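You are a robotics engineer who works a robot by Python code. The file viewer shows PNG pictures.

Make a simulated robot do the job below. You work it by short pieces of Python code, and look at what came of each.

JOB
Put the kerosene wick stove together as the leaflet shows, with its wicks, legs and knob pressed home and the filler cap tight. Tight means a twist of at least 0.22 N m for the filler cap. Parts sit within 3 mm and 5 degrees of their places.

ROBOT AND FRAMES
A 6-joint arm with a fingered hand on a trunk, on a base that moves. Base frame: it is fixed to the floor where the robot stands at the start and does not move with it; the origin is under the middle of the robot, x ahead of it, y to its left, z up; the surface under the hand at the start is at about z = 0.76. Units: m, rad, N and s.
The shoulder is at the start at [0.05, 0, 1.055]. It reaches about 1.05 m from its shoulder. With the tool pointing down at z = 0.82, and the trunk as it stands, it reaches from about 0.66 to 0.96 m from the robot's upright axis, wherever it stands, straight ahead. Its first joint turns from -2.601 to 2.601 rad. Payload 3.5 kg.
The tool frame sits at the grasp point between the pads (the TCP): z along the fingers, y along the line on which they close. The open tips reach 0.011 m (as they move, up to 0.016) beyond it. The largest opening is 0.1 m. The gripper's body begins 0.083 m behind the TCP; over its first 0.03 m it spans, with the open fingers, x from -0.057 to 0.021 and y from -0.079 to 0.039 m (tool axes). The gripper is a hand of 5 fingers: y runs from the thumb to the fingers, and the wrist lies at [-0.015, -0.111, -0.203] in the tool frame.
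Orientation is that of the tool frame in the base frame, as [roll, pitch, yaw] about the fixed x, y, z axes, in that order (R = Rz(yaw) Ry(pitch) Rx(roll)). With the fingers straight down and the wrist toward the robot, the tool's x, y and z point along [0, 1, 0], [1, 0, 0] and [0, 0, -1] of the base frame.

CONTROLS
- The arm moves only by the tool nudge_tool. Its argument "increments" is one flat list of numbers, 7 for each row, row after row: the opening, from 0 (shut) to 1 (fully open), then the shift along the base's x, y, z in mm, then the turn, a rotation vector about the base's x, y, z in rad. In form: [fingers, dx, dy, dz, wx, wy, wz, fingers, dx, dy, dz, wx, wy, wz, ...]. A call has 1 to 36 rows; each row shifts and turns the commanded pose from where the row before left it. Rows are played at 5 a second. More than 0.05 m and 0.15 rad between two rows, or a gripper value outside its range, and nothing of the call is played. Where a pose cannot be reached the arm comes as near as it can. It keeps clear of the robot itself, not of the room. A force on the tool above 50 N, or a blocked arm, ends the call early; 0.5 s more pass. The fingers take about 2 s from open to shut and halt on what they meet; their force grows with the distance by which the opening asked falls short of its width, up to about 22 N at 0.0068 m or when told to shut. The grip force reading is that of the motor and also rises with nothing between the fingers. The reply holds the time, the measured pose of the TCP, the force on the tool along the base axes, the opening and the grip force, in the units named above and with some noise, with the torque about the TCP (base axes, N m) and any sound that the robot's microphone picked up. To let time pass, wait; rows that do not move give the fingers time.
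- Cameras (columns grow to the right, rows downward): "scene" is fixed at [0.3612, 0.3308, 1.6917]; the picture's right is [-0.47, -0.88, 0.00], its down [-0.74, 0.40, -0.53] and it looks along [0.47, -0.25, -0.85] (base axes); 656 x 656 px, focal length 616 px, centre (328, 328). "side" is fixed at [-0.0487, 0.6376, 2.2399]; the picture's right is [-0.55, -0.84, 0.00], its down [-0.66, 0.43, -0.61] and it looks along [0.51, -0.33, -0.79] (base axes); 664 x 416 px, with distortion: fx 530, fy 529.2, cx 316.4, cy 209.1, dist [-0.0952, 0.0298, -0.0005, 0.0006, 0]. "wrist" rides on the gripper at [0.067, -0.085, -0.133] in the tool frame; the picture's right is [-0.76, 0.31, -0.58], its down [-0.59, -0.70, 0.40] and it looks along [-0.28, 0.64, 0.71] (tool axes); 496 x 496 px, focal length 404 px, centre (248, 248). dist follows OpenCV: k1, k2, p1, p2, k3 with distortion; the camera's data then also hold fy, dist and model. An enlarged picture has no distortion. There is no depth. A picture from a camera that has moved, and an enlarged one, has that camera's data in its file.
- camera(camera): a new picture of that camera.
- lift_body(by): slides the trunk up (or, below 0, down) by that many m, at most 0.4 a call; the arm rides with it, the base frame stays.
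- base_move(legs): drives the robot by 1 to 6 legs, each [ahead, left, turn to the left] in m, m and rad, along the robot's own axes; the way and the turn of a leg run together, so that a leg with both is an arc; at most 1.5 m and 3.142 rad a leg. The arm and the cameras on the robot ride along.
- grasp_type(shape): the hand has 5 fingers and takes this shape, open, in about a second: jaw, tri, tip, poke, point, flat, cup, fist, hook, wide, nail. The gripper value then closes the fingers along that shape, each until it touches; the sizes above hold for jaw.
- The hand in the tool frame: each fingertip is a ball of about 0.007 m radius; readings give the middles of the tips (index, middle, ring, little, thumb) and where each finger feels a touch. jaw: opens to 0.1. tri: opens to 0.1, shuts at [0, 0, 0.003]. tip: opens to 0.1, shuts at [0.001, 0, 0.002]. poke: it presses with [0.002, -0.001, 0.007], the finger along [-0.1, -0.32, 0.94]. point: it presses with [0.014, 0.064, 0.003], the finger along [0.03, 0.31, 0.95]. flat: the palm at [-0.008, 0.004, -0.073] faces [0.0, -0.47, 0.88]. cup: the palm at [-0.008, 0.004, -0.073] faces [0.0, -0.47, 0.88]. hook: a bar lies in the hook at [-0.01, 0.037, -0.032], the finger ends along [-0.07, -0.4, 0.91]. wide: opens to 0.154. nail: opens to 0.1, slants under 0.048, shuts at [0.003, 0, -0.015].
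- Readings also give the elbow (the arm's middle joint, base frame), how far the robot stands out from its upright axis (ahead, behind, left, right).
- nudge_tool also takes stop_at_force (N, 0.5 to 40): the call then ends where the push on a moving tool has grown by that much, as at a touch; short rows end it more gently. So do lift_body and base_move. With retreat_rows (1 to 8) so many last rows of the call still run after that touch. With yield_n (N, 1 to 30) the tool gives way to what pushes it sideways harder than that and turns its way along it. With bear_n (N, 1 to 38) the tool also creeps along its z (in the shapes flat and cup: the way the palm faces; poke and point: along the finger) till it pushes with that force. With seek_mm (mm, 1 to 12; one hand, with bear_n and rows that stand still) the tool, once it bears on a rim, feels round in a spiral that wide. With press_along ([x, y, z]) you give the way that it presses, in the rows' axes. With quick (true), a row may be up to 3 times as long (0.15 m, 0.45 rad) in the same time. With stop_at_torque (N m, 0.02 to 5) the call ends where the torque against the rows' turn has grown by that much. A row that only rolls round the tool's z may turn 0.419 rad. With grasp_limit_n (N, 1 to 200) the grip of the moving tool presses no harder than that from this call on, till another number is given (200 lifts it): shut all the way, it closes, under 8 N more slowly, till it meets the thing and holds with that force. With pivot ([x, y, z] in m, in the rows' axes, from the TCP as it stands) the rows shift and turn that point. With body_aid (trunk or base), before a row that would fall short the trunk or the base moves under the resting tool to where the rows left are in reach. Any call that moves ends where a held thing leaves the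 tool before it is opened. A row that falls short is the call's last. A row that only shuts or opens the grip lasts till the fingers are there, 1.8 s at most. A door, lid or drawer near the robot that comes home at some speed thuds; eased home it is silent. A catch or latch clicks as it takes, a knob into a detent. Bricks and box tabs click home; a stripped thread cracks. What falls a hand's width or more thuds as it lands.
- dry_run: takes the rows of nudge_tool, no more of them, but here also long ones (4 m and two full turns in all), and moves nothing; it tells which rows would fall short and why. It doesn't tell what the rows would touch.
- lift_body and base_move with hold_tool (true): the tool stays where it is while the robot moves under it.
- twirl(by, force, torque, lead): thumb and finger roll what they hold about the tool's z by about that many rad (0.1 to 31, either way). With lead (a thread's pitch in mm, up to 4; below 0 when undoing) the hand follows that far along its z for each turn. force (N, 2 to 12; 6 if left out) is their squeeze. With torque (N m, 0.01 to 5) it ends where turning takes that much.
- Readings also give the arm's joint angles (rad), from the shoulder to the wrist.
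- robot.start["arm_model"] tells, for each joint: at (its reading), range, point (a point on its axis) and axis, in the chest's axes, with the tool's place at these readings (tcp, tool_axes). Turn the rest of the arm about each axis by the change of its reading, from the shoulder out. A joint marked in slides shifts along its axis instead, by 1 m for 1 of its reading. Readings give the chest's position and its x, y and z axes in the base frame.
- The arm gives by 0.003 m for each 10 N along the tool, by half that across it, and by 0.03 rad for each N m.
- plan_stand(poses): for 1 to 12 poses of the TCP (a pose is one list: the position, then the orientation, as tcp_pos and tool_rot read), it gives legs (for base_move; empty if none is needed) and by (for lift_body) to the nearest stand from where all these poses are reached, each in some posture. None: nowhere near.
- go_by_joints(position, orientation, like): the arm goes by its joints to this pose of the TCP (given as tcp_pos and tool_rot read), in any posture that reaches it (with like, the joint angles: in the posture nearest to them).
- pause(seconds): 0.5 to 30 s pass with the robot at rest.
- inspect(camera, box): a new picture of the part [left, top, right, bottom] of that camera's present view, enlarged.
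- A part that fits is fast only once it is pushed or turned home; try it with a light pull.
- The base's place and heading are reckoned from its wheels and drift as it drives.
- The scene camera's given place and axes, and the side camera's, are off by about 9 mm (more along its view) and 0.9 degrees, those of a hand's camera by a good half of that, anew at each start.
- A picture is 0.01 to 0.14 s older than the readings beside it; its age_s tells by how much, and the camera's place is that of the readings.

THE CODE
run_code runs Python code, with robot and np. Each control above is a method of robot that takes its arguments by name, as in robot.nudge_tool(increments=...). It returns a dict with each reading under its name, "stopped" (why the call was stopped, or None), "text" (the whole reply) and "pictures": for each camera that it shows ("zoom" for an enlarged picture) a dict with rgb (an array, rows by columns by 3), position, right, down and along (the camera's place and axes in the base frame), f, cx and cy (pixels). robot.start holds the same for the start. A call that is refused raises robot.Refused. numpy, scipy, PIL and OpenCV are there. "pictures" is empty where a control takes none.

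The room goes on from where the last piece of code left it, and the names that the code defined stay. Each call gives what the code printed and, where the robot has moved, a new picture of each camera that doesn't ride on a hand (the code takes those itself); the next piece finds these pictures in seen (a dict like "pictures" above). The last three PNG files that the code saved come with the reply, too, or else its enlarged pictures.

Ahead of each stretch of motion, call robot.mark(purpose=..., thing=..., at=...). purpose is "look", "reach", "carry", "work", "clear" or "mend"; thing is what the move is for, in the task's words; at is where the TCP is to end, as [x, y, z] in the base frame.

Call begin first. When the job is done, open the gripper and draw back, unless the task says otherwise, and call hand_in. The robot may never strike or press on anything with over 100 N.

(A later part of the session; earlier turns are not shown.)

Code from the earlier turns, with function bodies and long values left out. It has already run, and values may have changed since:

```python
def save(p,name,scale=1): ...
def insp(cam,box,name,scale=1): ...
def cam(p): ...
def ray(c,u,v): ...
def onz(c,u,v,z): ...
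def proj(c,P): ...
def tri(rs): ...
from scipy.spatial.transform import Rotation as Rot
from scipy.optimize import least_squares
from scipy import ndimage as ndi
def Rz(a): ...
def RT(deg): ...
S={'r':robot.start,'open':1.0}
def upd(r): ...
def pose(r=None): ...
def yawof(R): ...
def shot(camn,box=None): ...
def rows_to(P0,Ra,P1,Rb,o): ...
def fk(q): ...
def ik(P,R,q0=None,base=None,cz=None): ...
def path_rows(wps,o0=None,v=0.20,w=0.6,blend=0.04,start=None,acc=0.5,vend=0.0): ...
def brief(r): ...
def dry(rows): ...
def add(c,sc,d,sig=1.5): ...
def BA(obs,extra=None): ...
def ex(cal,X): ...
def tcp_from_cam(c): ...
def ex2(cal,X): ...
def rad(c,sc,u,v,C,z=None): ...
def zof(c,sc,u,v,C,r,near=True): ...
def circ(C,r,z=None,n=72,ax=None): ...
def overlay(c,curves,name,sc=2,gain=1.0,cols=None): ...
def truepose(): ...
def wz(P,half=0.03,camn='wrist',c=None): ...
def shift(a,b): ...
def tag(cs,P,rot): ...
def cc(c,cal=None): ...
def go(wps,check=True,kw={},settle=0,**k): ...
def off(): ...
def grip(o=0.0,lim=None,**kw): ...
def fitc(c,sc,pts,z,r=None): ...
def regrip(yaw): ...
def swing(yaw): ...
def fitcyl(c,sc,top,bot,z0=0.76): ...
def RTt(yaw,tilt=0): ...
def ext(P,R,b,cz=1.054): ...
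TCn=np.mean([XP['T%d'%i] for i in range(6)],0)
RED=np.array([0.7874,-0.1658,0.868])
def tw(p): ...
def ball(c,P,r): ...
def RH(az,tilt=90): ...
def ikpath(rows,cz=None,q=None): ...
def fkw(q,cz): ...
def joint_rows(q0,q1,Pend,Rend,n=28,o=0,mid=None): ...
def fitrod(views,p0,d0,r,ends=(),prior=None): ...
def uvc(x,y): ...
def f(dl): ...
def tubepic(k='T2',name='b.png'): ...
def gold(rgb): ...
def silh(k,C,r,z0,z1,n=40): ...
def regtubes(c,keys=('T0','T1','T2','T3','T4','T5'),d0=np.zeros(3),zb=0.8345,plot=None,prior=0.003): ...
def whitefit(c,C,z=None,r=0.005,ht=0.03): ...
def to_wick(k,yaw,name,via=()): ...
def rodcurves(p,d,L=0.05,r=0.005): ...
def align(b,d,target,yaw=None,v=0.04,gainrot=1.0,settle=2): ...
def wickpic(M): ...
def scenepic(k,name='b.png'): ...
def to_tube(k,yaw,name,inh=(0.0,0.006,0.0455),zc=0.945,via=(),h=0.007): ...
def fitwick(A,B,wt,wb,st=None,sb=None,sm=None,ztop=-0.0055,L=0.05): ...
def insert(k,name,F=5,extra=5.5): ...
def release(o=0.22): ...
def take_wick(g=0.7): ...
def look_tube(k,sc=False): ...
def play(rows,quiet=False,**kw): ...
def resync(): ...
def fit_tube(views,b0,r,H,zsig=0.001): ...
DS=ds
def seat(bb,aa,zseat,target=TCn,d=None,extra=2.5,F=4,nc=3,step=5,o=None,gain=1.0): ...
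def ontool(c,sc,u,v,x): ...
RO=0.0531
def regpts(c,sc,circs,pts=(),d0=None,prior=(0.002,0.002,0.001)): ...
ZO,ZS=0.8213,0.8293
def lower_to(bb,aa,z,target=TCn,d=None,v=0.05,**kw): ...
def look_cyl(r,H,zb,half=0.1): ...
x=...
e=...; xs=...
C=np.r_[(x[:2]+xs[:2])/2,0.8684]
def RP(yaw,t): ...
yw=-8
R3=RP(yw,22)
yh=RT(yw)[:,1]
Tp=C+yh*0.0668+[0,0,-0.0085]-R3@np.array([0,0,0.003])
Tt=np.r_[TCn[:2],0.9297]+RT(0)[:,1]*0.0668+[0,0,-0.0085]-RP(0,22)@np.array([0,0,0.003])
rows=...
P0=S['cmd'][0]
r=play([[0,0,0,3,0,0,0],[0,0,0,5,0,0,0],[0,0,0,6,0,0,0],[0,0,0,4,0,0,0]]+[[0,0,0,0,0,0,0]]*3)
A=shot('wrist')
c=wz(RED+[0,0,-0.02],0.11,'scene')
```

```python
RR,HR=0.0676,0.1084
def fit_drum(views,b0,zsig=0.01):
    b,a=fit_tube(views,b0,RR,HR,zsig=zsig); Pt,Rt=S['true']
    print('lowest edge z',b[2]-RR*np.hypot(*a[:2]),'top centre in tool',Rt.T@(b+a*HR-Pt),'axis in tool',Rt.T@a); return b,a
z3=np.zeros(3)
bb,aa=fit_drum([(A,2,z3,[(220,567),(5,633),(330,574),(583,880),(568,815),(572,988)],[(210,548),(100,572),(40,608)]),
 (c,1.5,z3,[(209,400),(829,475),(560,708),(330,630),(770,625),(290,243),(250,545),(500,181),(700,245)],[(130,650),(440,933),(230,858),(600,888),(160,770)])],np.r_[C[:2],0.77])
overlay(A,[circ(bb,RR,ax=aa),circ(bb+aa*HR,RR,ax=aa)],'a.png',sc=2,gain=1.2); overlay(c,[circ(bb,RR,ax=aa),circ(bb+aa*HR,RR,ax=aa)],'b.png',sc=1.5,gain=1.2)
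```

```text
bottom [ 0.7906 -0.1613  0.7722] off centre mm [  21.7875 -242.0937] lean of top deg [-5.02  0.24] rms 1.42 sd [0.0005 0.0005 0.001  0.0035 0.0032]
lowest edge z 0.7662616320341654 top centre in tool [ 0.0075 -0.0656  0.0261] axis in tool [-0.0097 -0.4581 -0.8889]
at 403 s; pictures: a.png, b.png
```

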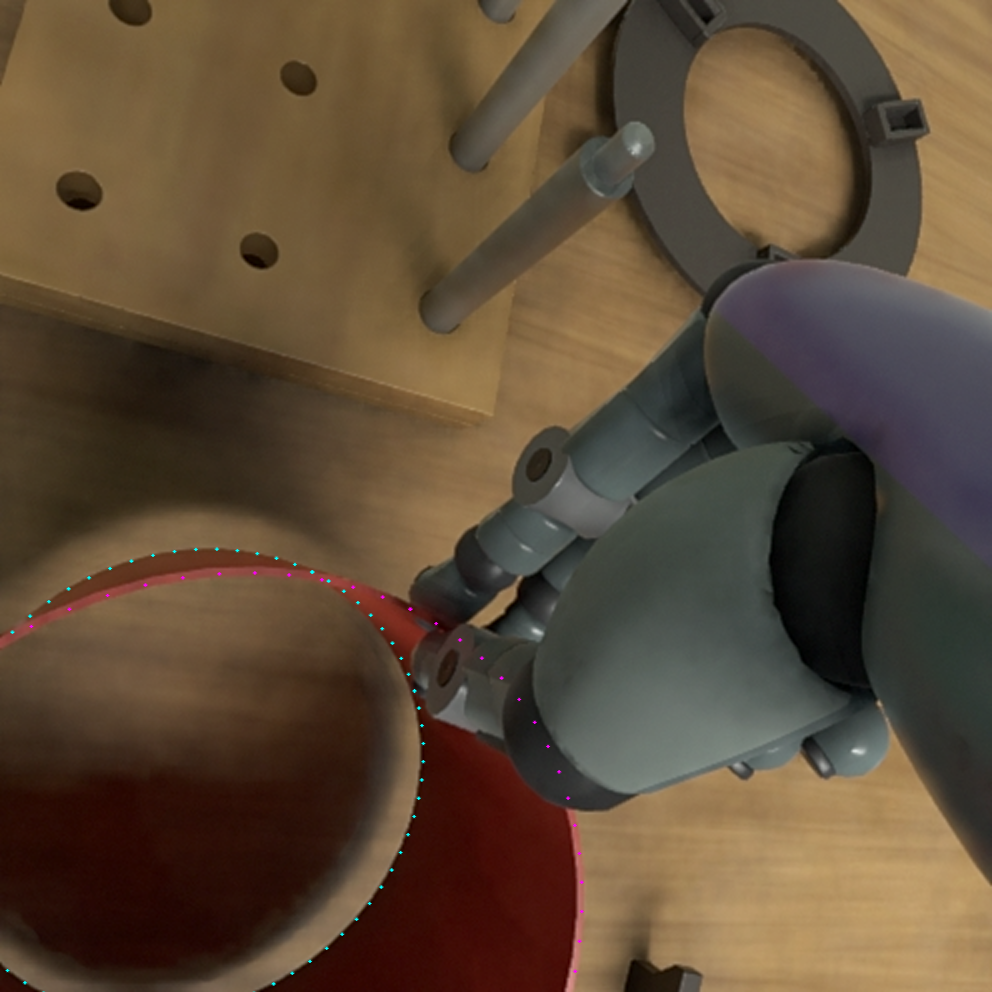

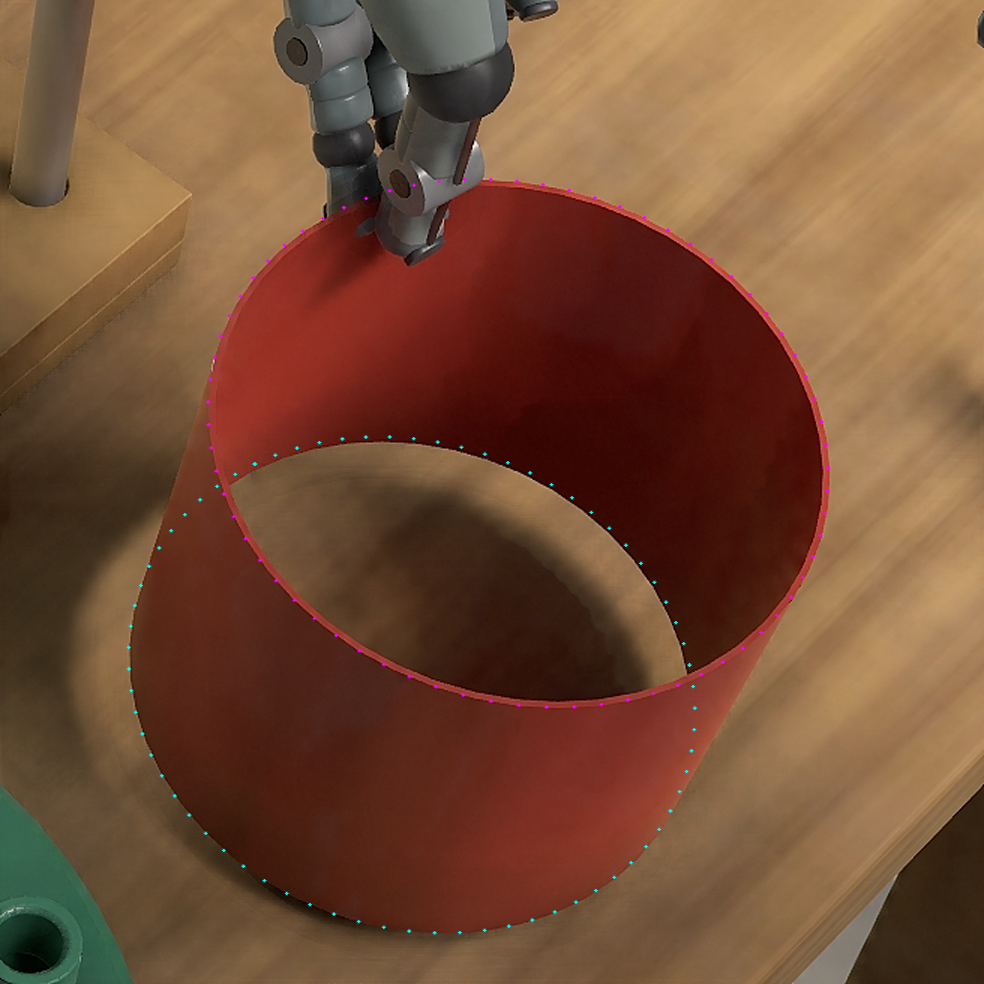

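```python
Pt,Rt=S['true']; bt=Rt.T@(bb-Pt); at=Rt.T@aa
Rl=Rot.from_rotvec(np.cross(aa,[0,0,1])*1.15).as_matrix()@S['cmd'][1]; R4=Rot.from_rotvec([0,0,np.radians(6)]).as_matrix()@Rl
d=np.array([0.0005,0.0005,-0.001]); T=np.r_[TCn[:2],0.937]+d-R4@bt; print(T)
P0=S['cmd'][0]
r=go([(P0+[0,0,0.12],Rl,0),((0.845,-0.10,1.07),None,0),(np.r_[T[:2],1.07],R4,0),(T,R4,0)],v=0.13,blend=0.04,settle=3,acc=0.3); print(r['fingertips'])
Pt,Rt=S['true']; b=Pt+Rt@bt; a=Rt@at
A=shot('wrist'); overlay(A,[circ(b,RR,ax=a),circ(b+a*HR,RR,ax=a),circ(TCn+d,RO,z=0.9263+d[2])],'a.png',sc=2,gain=1.2)
B=wz(TCn+[0,0,0.085],0.135,'scene'); overlay(B,[circ(b-d+DS,RR,ax=a),circ(b-d+DS+a*HR,RR,ax=a)],'b.png',sc=1.5,gain=1.2)
```

```text
[0.8401 0.0712 1.0371]
t 407.1 P [0.8412 0.0725 1.0362] yaw -2.2 tilt [ 0.63 27.82] F [-0.1, -0.3, -1.1] T [-0.01, -0.11, 0.02] gap 0.0 g 19.5 stop None
   | mean force: [0.0, 0.11, -2.04]
   | touch: [[0.0085, -0.0013, 0.0034], [-0.0046, -0.0002, 0.0064], -, -, [0.0, -0.0029, 0.0002]]
   | joints allow a turn about the tool's z of: [0.698, -1.571]
   cam [0.8401 0.0717 1.0363] mean-cmd mm [ 0.6  0.9 -0.8] rot [ 0.67 27.87] yaw -2.22
[[0.0084, 0.0033, 0.0012], [-0.0075, 0.0022, 0.0044], [-0.0223, -0.019, -0.0549], [-0.0321, -0.0168, -0.0626], [0.0019, -0.0066, 0.0029]]
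at 407 s; pictures: scene, side, a.png, b.png
```

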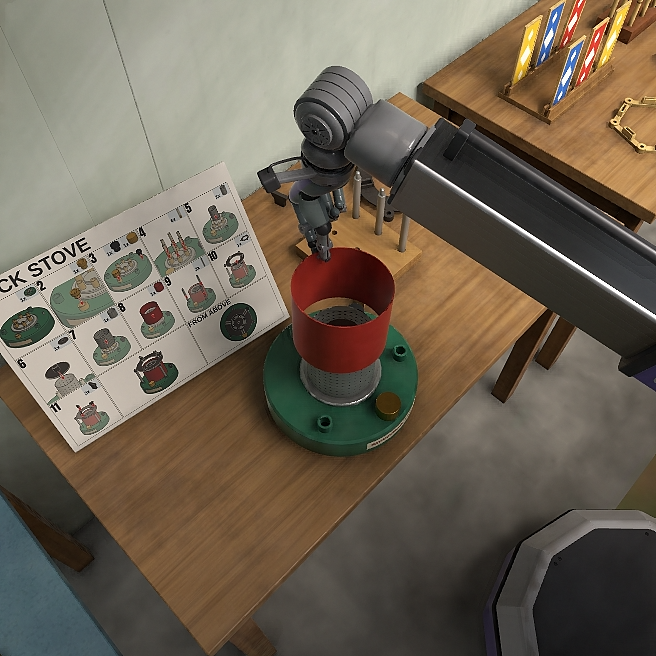

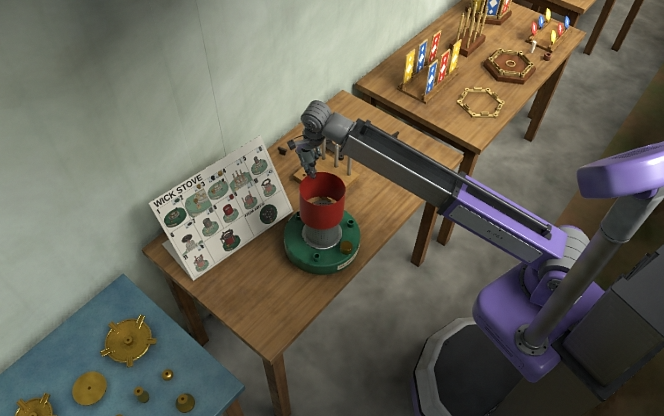

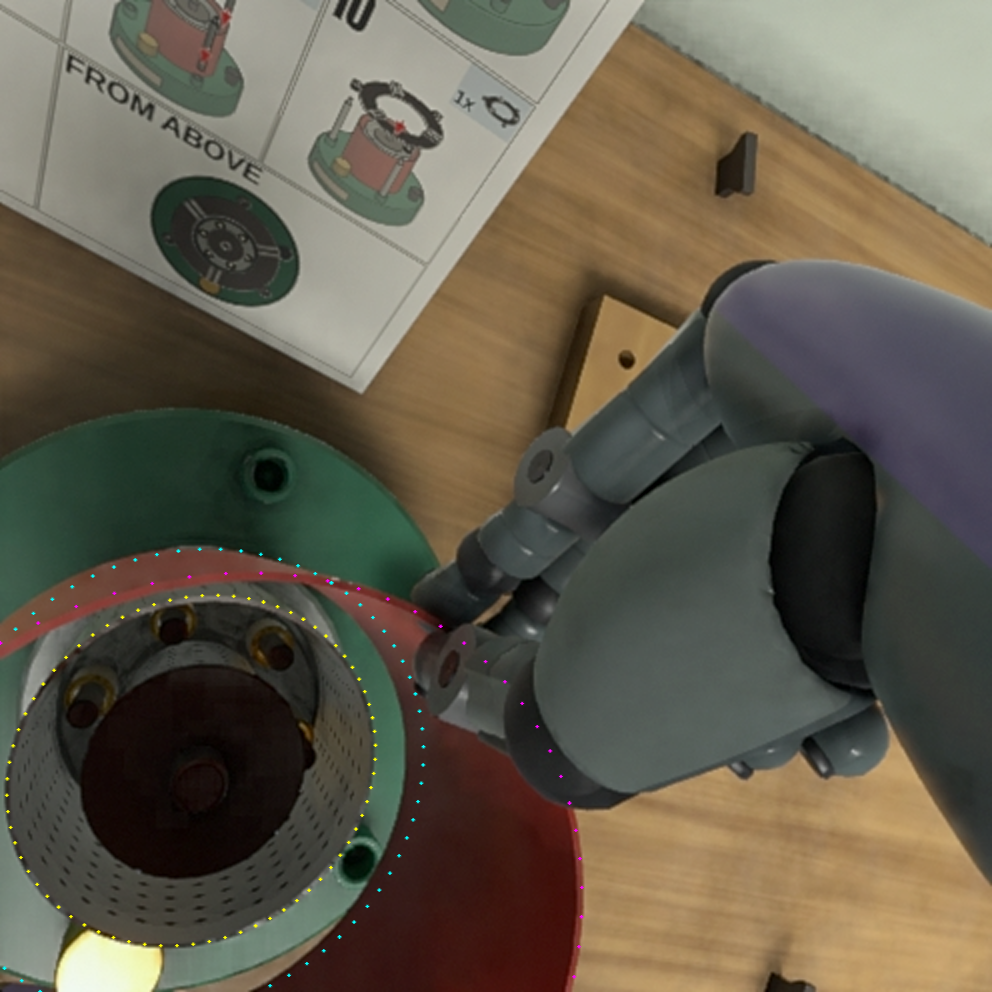

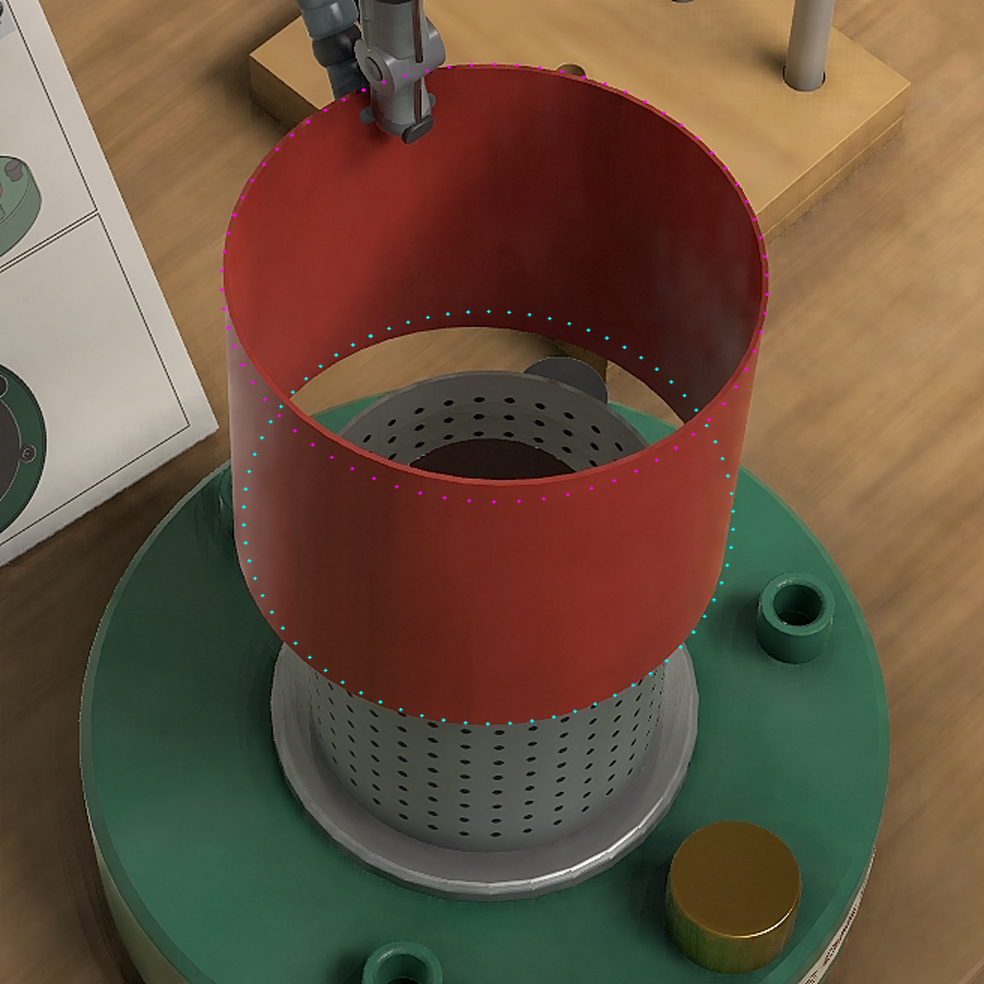

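```python
def fit_rims(views,b0,H,zsig=0.01):
    """views: (cam,sc,d,[(level 0/1,r,pts)])"""
    def f(x):
        b=x[:3];a=np.r_[x[3:5],1.0];a/=np.linalg.norm(a);res=[]
        for c,sc,d,gr in views:
            k=cc(c)
            for lv,r,pts in gr:
                C=b+a*H*lv
                for u,v in pts:
                    o,w_=ray(k,u/sc,v/sc);o=o-d;X=o+w_*((C-o)@a)/(w_@a);res.append((np.linalg.norm(X-C)-r)/0.0004)
        res.append((b[2]-b0[2])/zsig);return np.array(res)
    s=least_squares(f,np.r_[b0,0,0],x_scale=1e-3,loss='soft_l1');sd=np.sqrt(np.diag(np.linalg.inv(s.jac.T@s.jac)))
    b=s.x[:3];a=np.r_[s.x[3:5],1.0];a/=np.linalg.norm(a)
    print('bottom',b,'off mm',((b-TCn)[:2]*1000).round(1),'lean',np.degrees(s.x[3:5]).round(2),'rms',np.sqrt(np.mean(s.fun**2)).round(2),'sd',sd)
    return b,a
d=regpts(A,2,[(TCn,RO,0.9263,[(7,790),(200,594),(374,750),(190,946),(50,660),(320,630),(330,880),(45,900)])],d0=np.array([0.0005,0.0005,-0.001])); S['d']=d
VW=(A,2,d,[(1,RR,[(215,571),(5,640),(330,577),(583,880),(570,815),(572,988)]),(0,RR,[(205,546),(100,568),(30,608)]),(0,RR-0.0015,[(405,760),(392,840),(350,908),(370,645)])])
VS=(B,1.5,DS,[(1,RR,[(223,270),(769,275),(500,486),(330,430),(680,430),(490,65),(280,140),(700,135)]),(0,RR,[(234,530),(490,724),(300,660),(680,650),(725,560)]),(0,RR-0.0015,[(480,327),(350,358),(620,365),(697,412),(290,400)])])
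fit_rims([VW],b-d,HR,0.002); fit_rims([VS],b-d,HR,0.002)
bb,aa=fit_rims([VW,VS],b-d,HR,0.002)
overlay(A,[circ(bb+d,RR,ax=aa),circ(bb+d+aa*HR,RR,ax=aa),circ(TCn+d,RO,z=0.9263+d[2])],'a.png',sc=2,gain=1.2)
overlay(B,[circ(bb+DS,RR,ax=aa),circ(bb+DS+aa*HR,RR,ax=aa)],'b.png',sc=1.5,gain=1.2)
```

```text
reg [0.0009 0.0013 0.0019] rms 2.56
bottom [0.7654 0.0841 0.9355] off mm [-3.4  3.3] lean [ 2.58 -2.07] rms 1.55 sd [0.0005 0.0004 0.0009 0.0053 0.0039]
bottom [0.7664 0.0847 0.9387] off mm [-2.3  3.9] lean [ 2.41 -2.52] rms 3.17 sd [0.0009 0.0006 0.0014 0.0033 0.0035]
bottom [0.7657 0.0853 0.9396] off mm [-3.1  4.4] lean [ 2.33 -2.41] rms 3.12 sd [0.0004 0.0003 0.0007 0.0024 0.0029]
at 407 s; pictures: a.png, b.png
```

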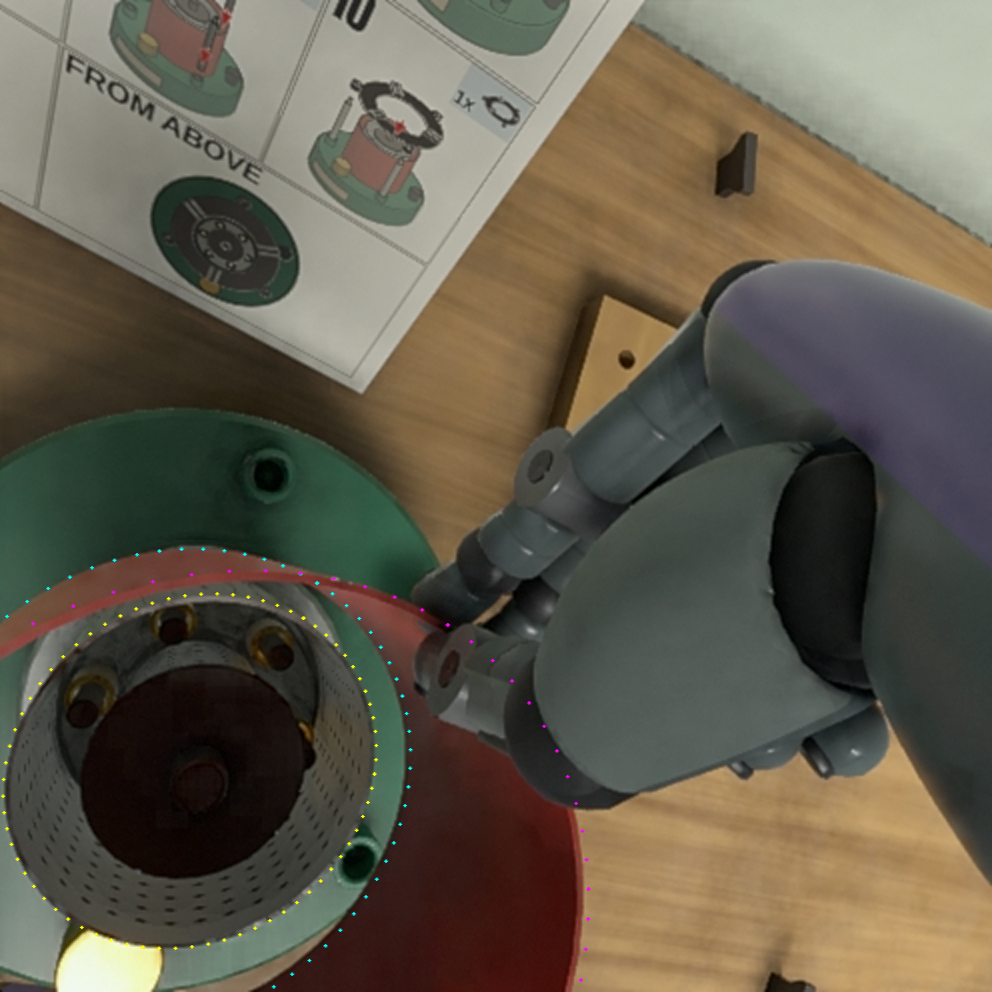

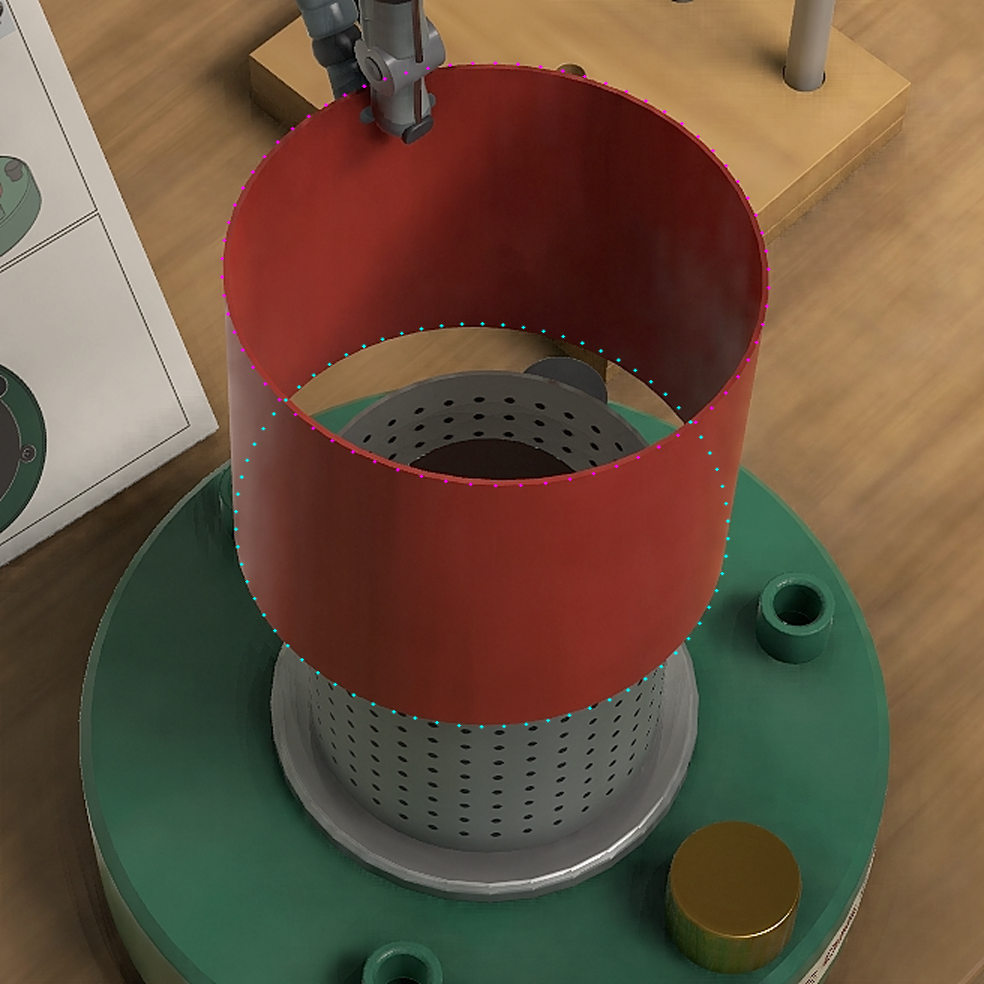

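```python
bb[2]=0.9375
r=lower_to(bb,aa,0.8355,v=0.07); print(r['fingertips'])
def redfit(B,b0,a0,d,zsig=0.002,plot='b.png'):
    k=cc(B); f_=ndi.gaussian_filter(B['rgb'].astype(float),(0.8,0.8,0)); g=(f_[...,0]-f_[...,1])/(f_[...,0]+f_[...,1]+12)
    x=np.r_[b0,a0[:2]/a0[2]]; t=np.linspace(0,2*np.pi,120,endpoint=False)
    def ring(x,lv,r):
        a=np.r_[x[3:5],1.];a/=np.linalg.norm(a);e1=np.cross([0,1,0],a);e1/=np.linalg.norm(e1);e2=np.cross(a,e1)
        return x[:3]+d+a*HR*lv+r*(np.cos(t)[:,None]*e1+np.sin(t)[:,None]*e2)
    sets=[(1,RR,1),(0,RR,1),(1,RR-0.0015,-1),(0,RR-0.0015,-1)]
    for rng in (0.005,0.002,0.001):
        obs=[]
        for lv,r,sg in sets:
            P=ring(x,lv,r);uv=proj(k,P);tt=np.roll(uv,-1,0)-np.roll(uv,1,0);nv=np.c_[-tt[:,1],tt[:,0]];nv/=np.linalg.norm(nv,axis=1)[:,None]
            nv*=(np.sign(np.sum(nv*(uv-uv.mean(0)),1))*sg)[:,None]
            m=rng*k['f']/((P.mean(0)-k['position'])@k['along']);s=np.arange(-m-2,m+2,0.25);X=uv[:,None,:]+nv[:,None,:]*s[None,:,None]-0.5
            v=ndi.map_coordinates(g,[X[...,1],X[...,0]],order=1,cval=np.nan);gr=np.nan_to_num(v[:,:-12]-v[:,12:]);j=gr.argmax(1)
            ok=(gr.max(1)>0.12)&(v[np.arange(len(j)),j]>0.27)&(v[np.arange(len(j)),j+12]<0.27); obs.append((ok,uv+nv*s[j+6][:,None],nv))
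        f=lambda x: np.r_[np.concatenate([np.sum((proj(k,ring(x,lv,r))-U)*nv,1)[ok] for (lv,r,sg),(ok,U,nv) in zip(sets,obs)]),(x[2]-b0[2])/zsig]
        so=least_squares(f,x,x_scale=1e-3,loss='soft_l1',f_scale=0.5);x=so.x
    a=np.r_[x[3:5],1.];a/=np.linalg.norm(a);b=x[:3]
    print('bottom',b,'off mm',((b-TCn)[:2]*1000).round(1),'lean',np.degrees(x[3:5]).round(2),'n',[int(o[0].sum()) for o in obs],'med px',np.median(np.abs(so.fun)).round(2))
    if plot: overlay(B,[ring(x,1,RR),ring(x,0,RR),circ(TCn+d,0.0657,z=ZO+d[2])],plot,sc=1.5 if B['name']!='wrist' else 2,gain=1.2)
    return b,a
B=wz(TCn+[0,0,0.02],0.11,'scene'); bb2,aa2=redfit(B,np.r_[TCn[:2],0.8355],np.array([0,0,1.]),DS)
A=shot('wrist'); overlay(A,[circ(bb2+d,RR,ax=aa2),circ(bb2+d+aa2*HR,RR,ax=aa2),circ(TCn+d,RO,z=0.9263+d[2]),circ(TCn+d,0.0657,z=ZO+d[2])],'a.png',sc=2,gain=1.4)
```

```text
shift [ -0.9148  -0.2981 -98.5563] rot [-2.4097 -2.3288  0.    ]
t 409.2 P [0.8397 0.0717 0.9386] yaw -3.4 tilt [-1.42 25.62] F [-0.4, -0.4, -2.1] T [-0.03, -0.09, -0.01] gap 0.0 g 20.1 stop None
   | mean force: [0.14, -0.26, -2.25]
   | touch: [[0.0077, -0.001, 0.0028], [-0.0051, 0.0005, 0.0076], -, -, [-0.0006, -0.0029, -0.0006]]
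   | joints allow a turn about the tool's z of: [0.873, -1.571]
   cam [0.8413 0.07   0.9402] mean-cmd mm [ 1.2 -0.3  1.1] rot [-1.61 25.6 ] yaw -3.45
[[0.0084, 0.0033, 0.0012], [-0.0075, 0.0022, 0.0044], [-0.0223, -0.019, -0.0549], [-0.0321, -0.0168, -0.0626], [0.0019, -0.0066, 0.0029]]
bottom [0.7704 0.0802 0.8373] off mm [ 1.6 -0.6] lean [-0.04 -0.62] n [69, 35, 50, 2] med px 0.38
at 409 s; pictures: scene, side, b.png, a.png
```

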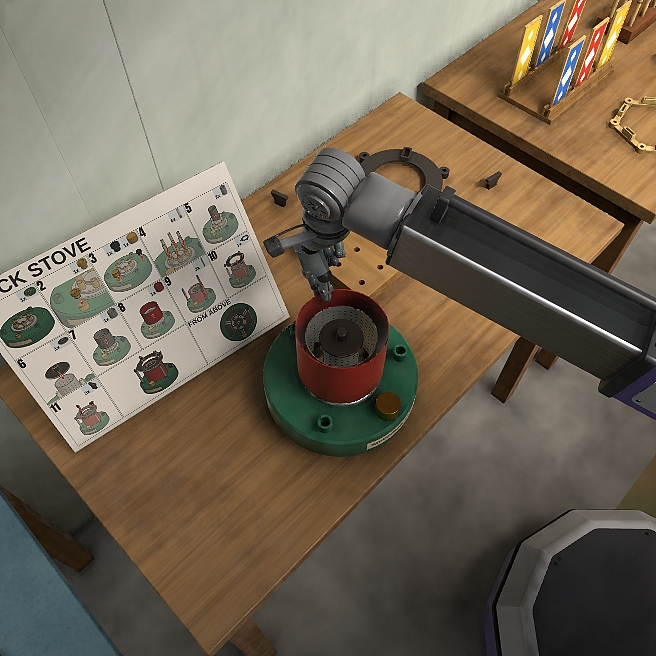

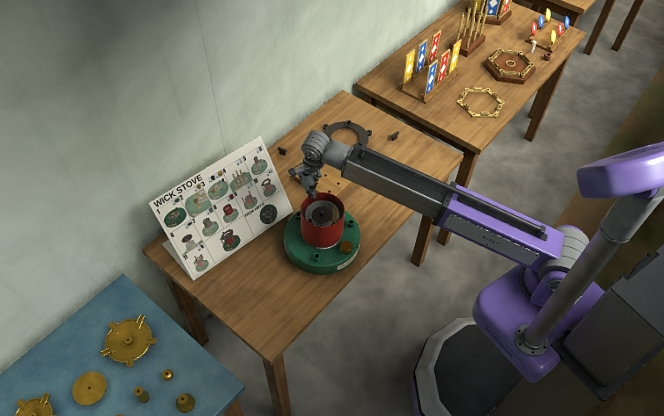

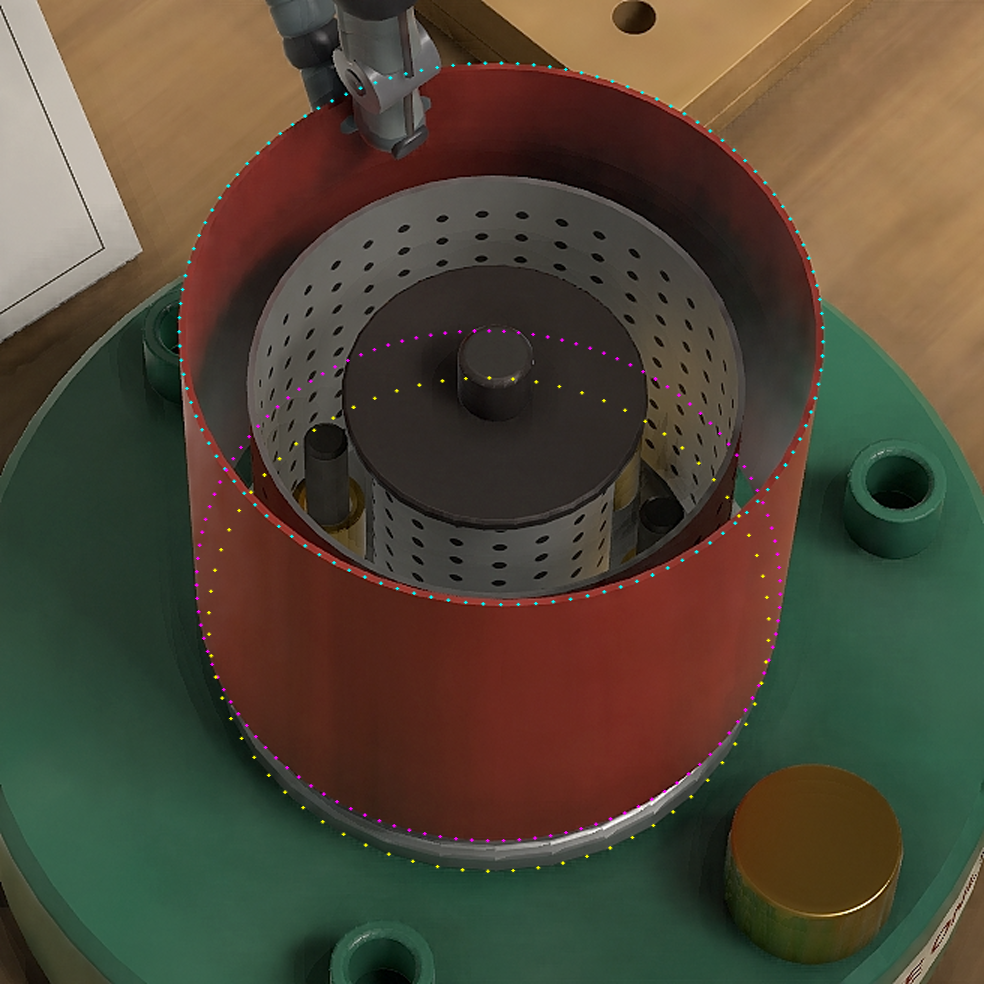

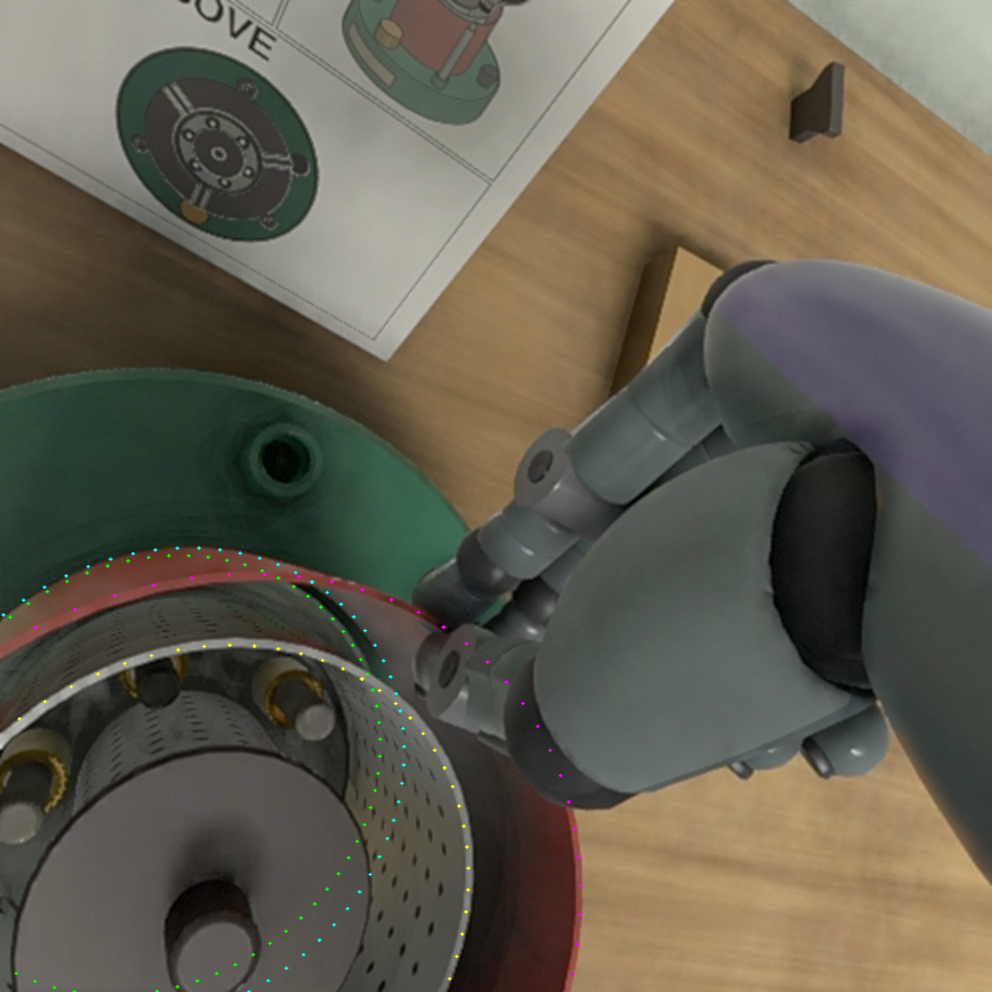

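```python
r=seat(bb2,aa2,ZO,nc=2,step=2.4,F=2.5,extra=1.0,gain=0.7)
B=wz(TCn+[0,0,0.02],0.11,'scene'); bb2,aa2=redfit(B,np.r_[TCn[:2],bb2[2]-(0.9394-S['mean'][2])],np.array([0,0,1.]),DS)
A=wz(S['true'][0]+[-0.02,0,-0.01],0.04); overlay(A,[circ(TCn+d,RO,z=0.9263+d[2])],'a.png',sc=2,gain=1.5)
```

```text
shift [ -1.5545   1.3571 -15.9678] rot [-0.4338  0.0249  0.    ]
t 411.2 P [0.8381 0.0716 0.9214] yaw -3.6 tilt [-1.99 25.77] F [0.8, 0.4, -2.9] T [-0.03, -0.17, 0.01] gap 0.0 g 19.8 stop None
   | touch: [[0.0084, -0.0017, 0.0026], [-0.0045, 0.0007, 0.0072], -, -, [0.0003, -0.0034, 0.0004]]
   | joints allow a turn about the tool's z of: [0.873, -1.571]
   cam [0.8382 0.0707 0.922 ] mean-cmd mm [ 0.  -1.3  0.1] rot [-2.18 25.84] yaw -3.77
[[0.0084, 0.0033, 0.0012], [-0.0075, 0.0022, 0.0044], [-0.0223, -0.019, -0.0549], [-0.0321, -0.0168, -0.0626], [0.0019, -0.0066, 0.0029]]
went down mm 18.1897701231154 of 15.967847959160618
bottom [0.7681 0.0806 0.8205] off mm [-0.7 -0.2] lean [ 0.06 -0.22] n [68, 32, 74, 4] med px 0.38
at 411 s; pictures: scene, side, b.png, a.png
```

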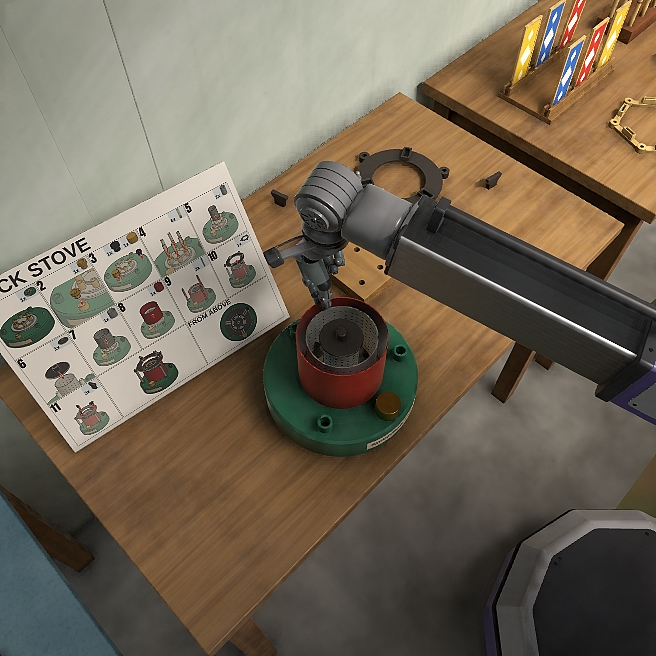

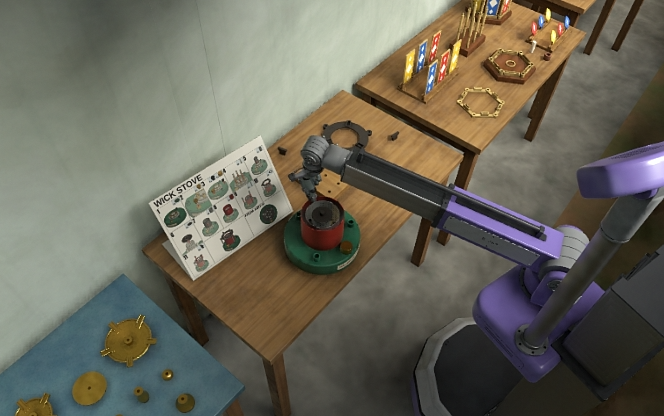

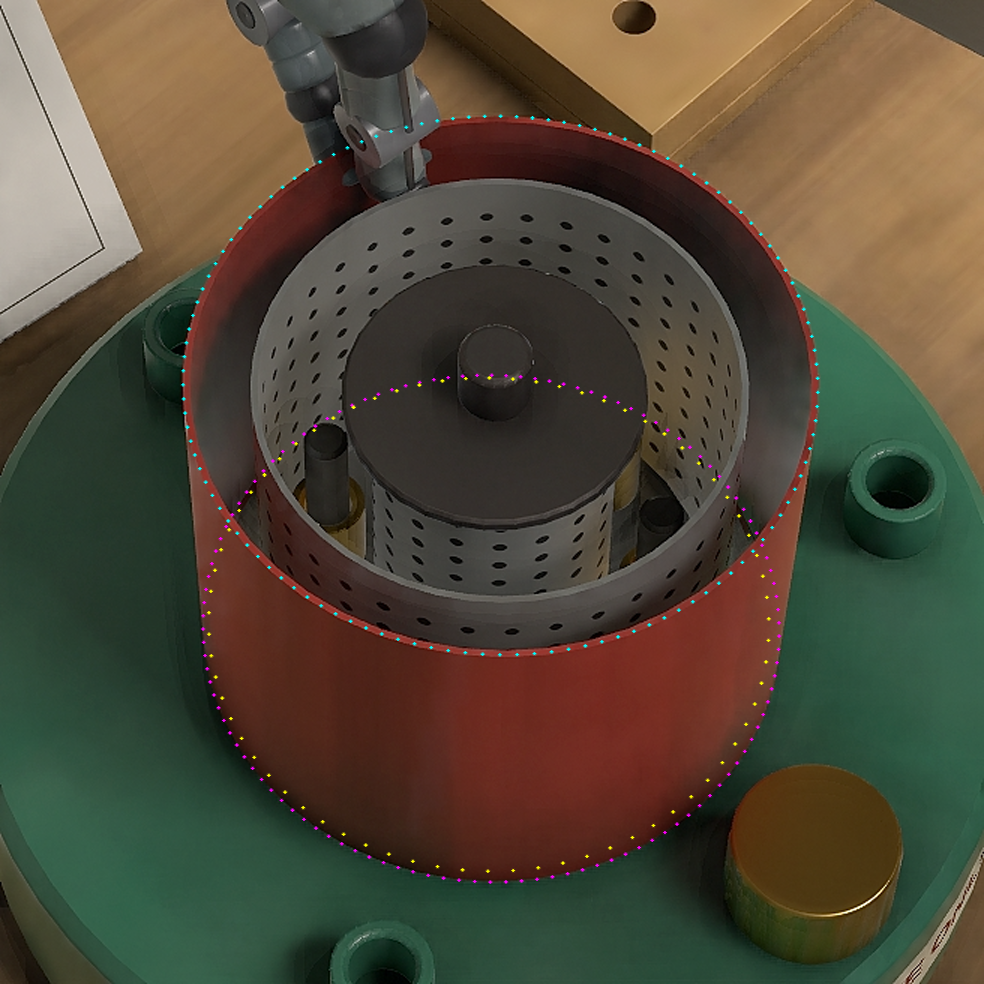

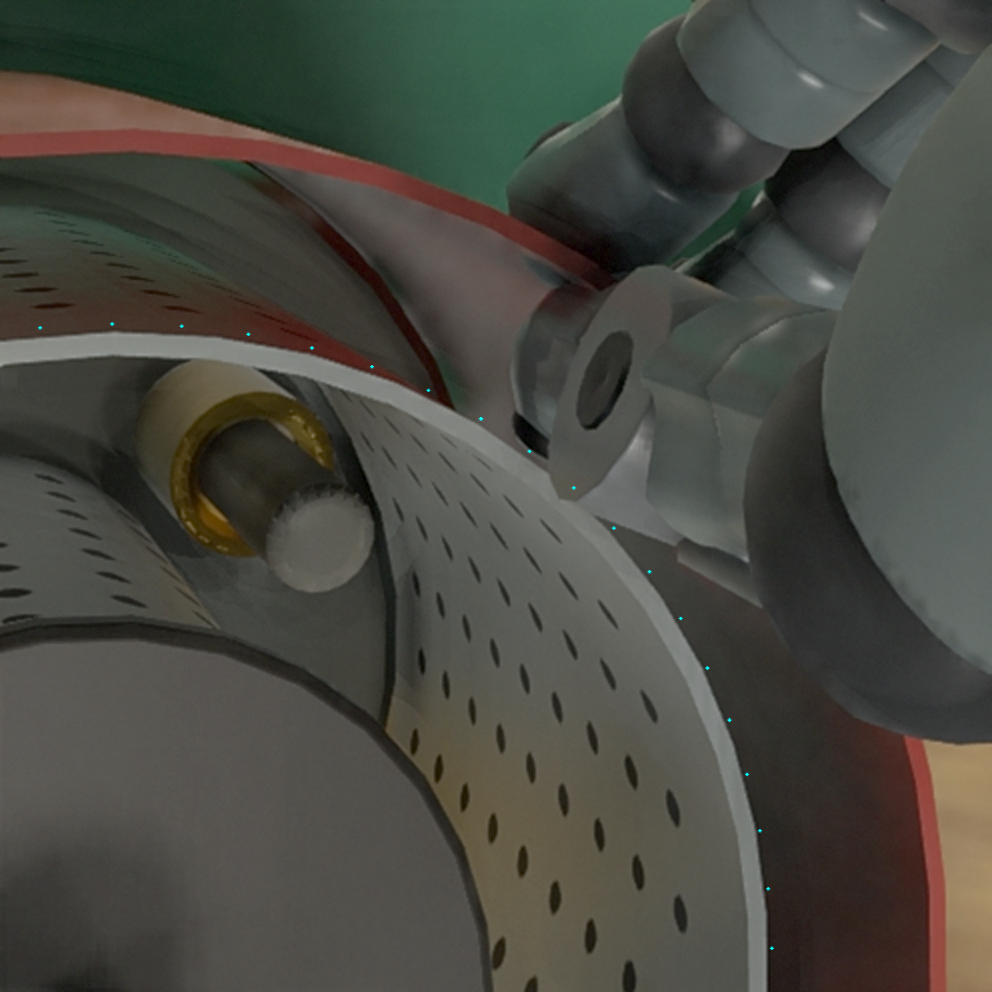

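```python
robot.mark(purpose='clear',thing='red drum',at=[0.839,0.071,0.965])
r=play([[0.036,0,0,0,0,0,0],[0.036,0.5,0,2,0,0,0],[0.036,0,0,3,0,0,0],[0.036,0,0,4,0,0,0],[0.036,0,0,6,0,0,0],[0.1,0,0,10,0,0,0],[0.2,0,0,10,0,0,0],[0.3,0,0,6,0,0,0]]); print(r['fingertips'])
B=wz(TCn+[0,0,0.02],0.11,'scene'); bb2,aa2=redfit(B,np.r_[TCn[:2],ZO],np.array([0,0,1.]),DS,zsig=0.0005,plot=None)
overlay(B,[circ(TCn+DS,RR,z=ZO+HR+DS[2]),circ(TCn+DS,RR,z=ZO+DS[2]),circ(TCn+DS,RO,z=0.9263+DS[2]),circ(TCn+DS,0.0065,z=0.9398+DS[2],n=20)],'b.png',sc=1.5,gain=1.3)
A=shot('wrist'); overlay(A,[circ(TCn+d,RO,z=0.9263+d[2]),circ(TCn+d,RR,z=ZO+HR+d[2])],'a.png',sc=2,gain=1.4)
```

```text
t 414.3 P [0.8395 0.0724 0.9634] yaw -3.6 tilt [-2.   26.05] F [-0.4, 0.3, -0.5] T [-0.01, 0.0, -0.01] gap 0.0272 g 0.1 stop None
   | joints allow a turn about the tool's z of: [0.698, -1.571]
   cam [0.8375 0.072  0.9621] mean-cmd mm [-0.1 -0.3  0.1] rot [-2.03 25.91] yaw -3.68
[[0.0097, 0.0218, 0.004], [-0.0094, 0.0225, 0.0042], [-0.0232, -0.0177, -0.0411], [-0.0325, -0.0173, -0.0497], [-0.0001, -0.0225, 0.0036]]
bottom [0.7678 0.0807 0.8205] off mm [-1.  -0.1] lean [ 0.16 -0.12] n [72, 30, 70, 3] med px 0.45
at 414 s; pictures: scene, side, b.png, a.png
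```

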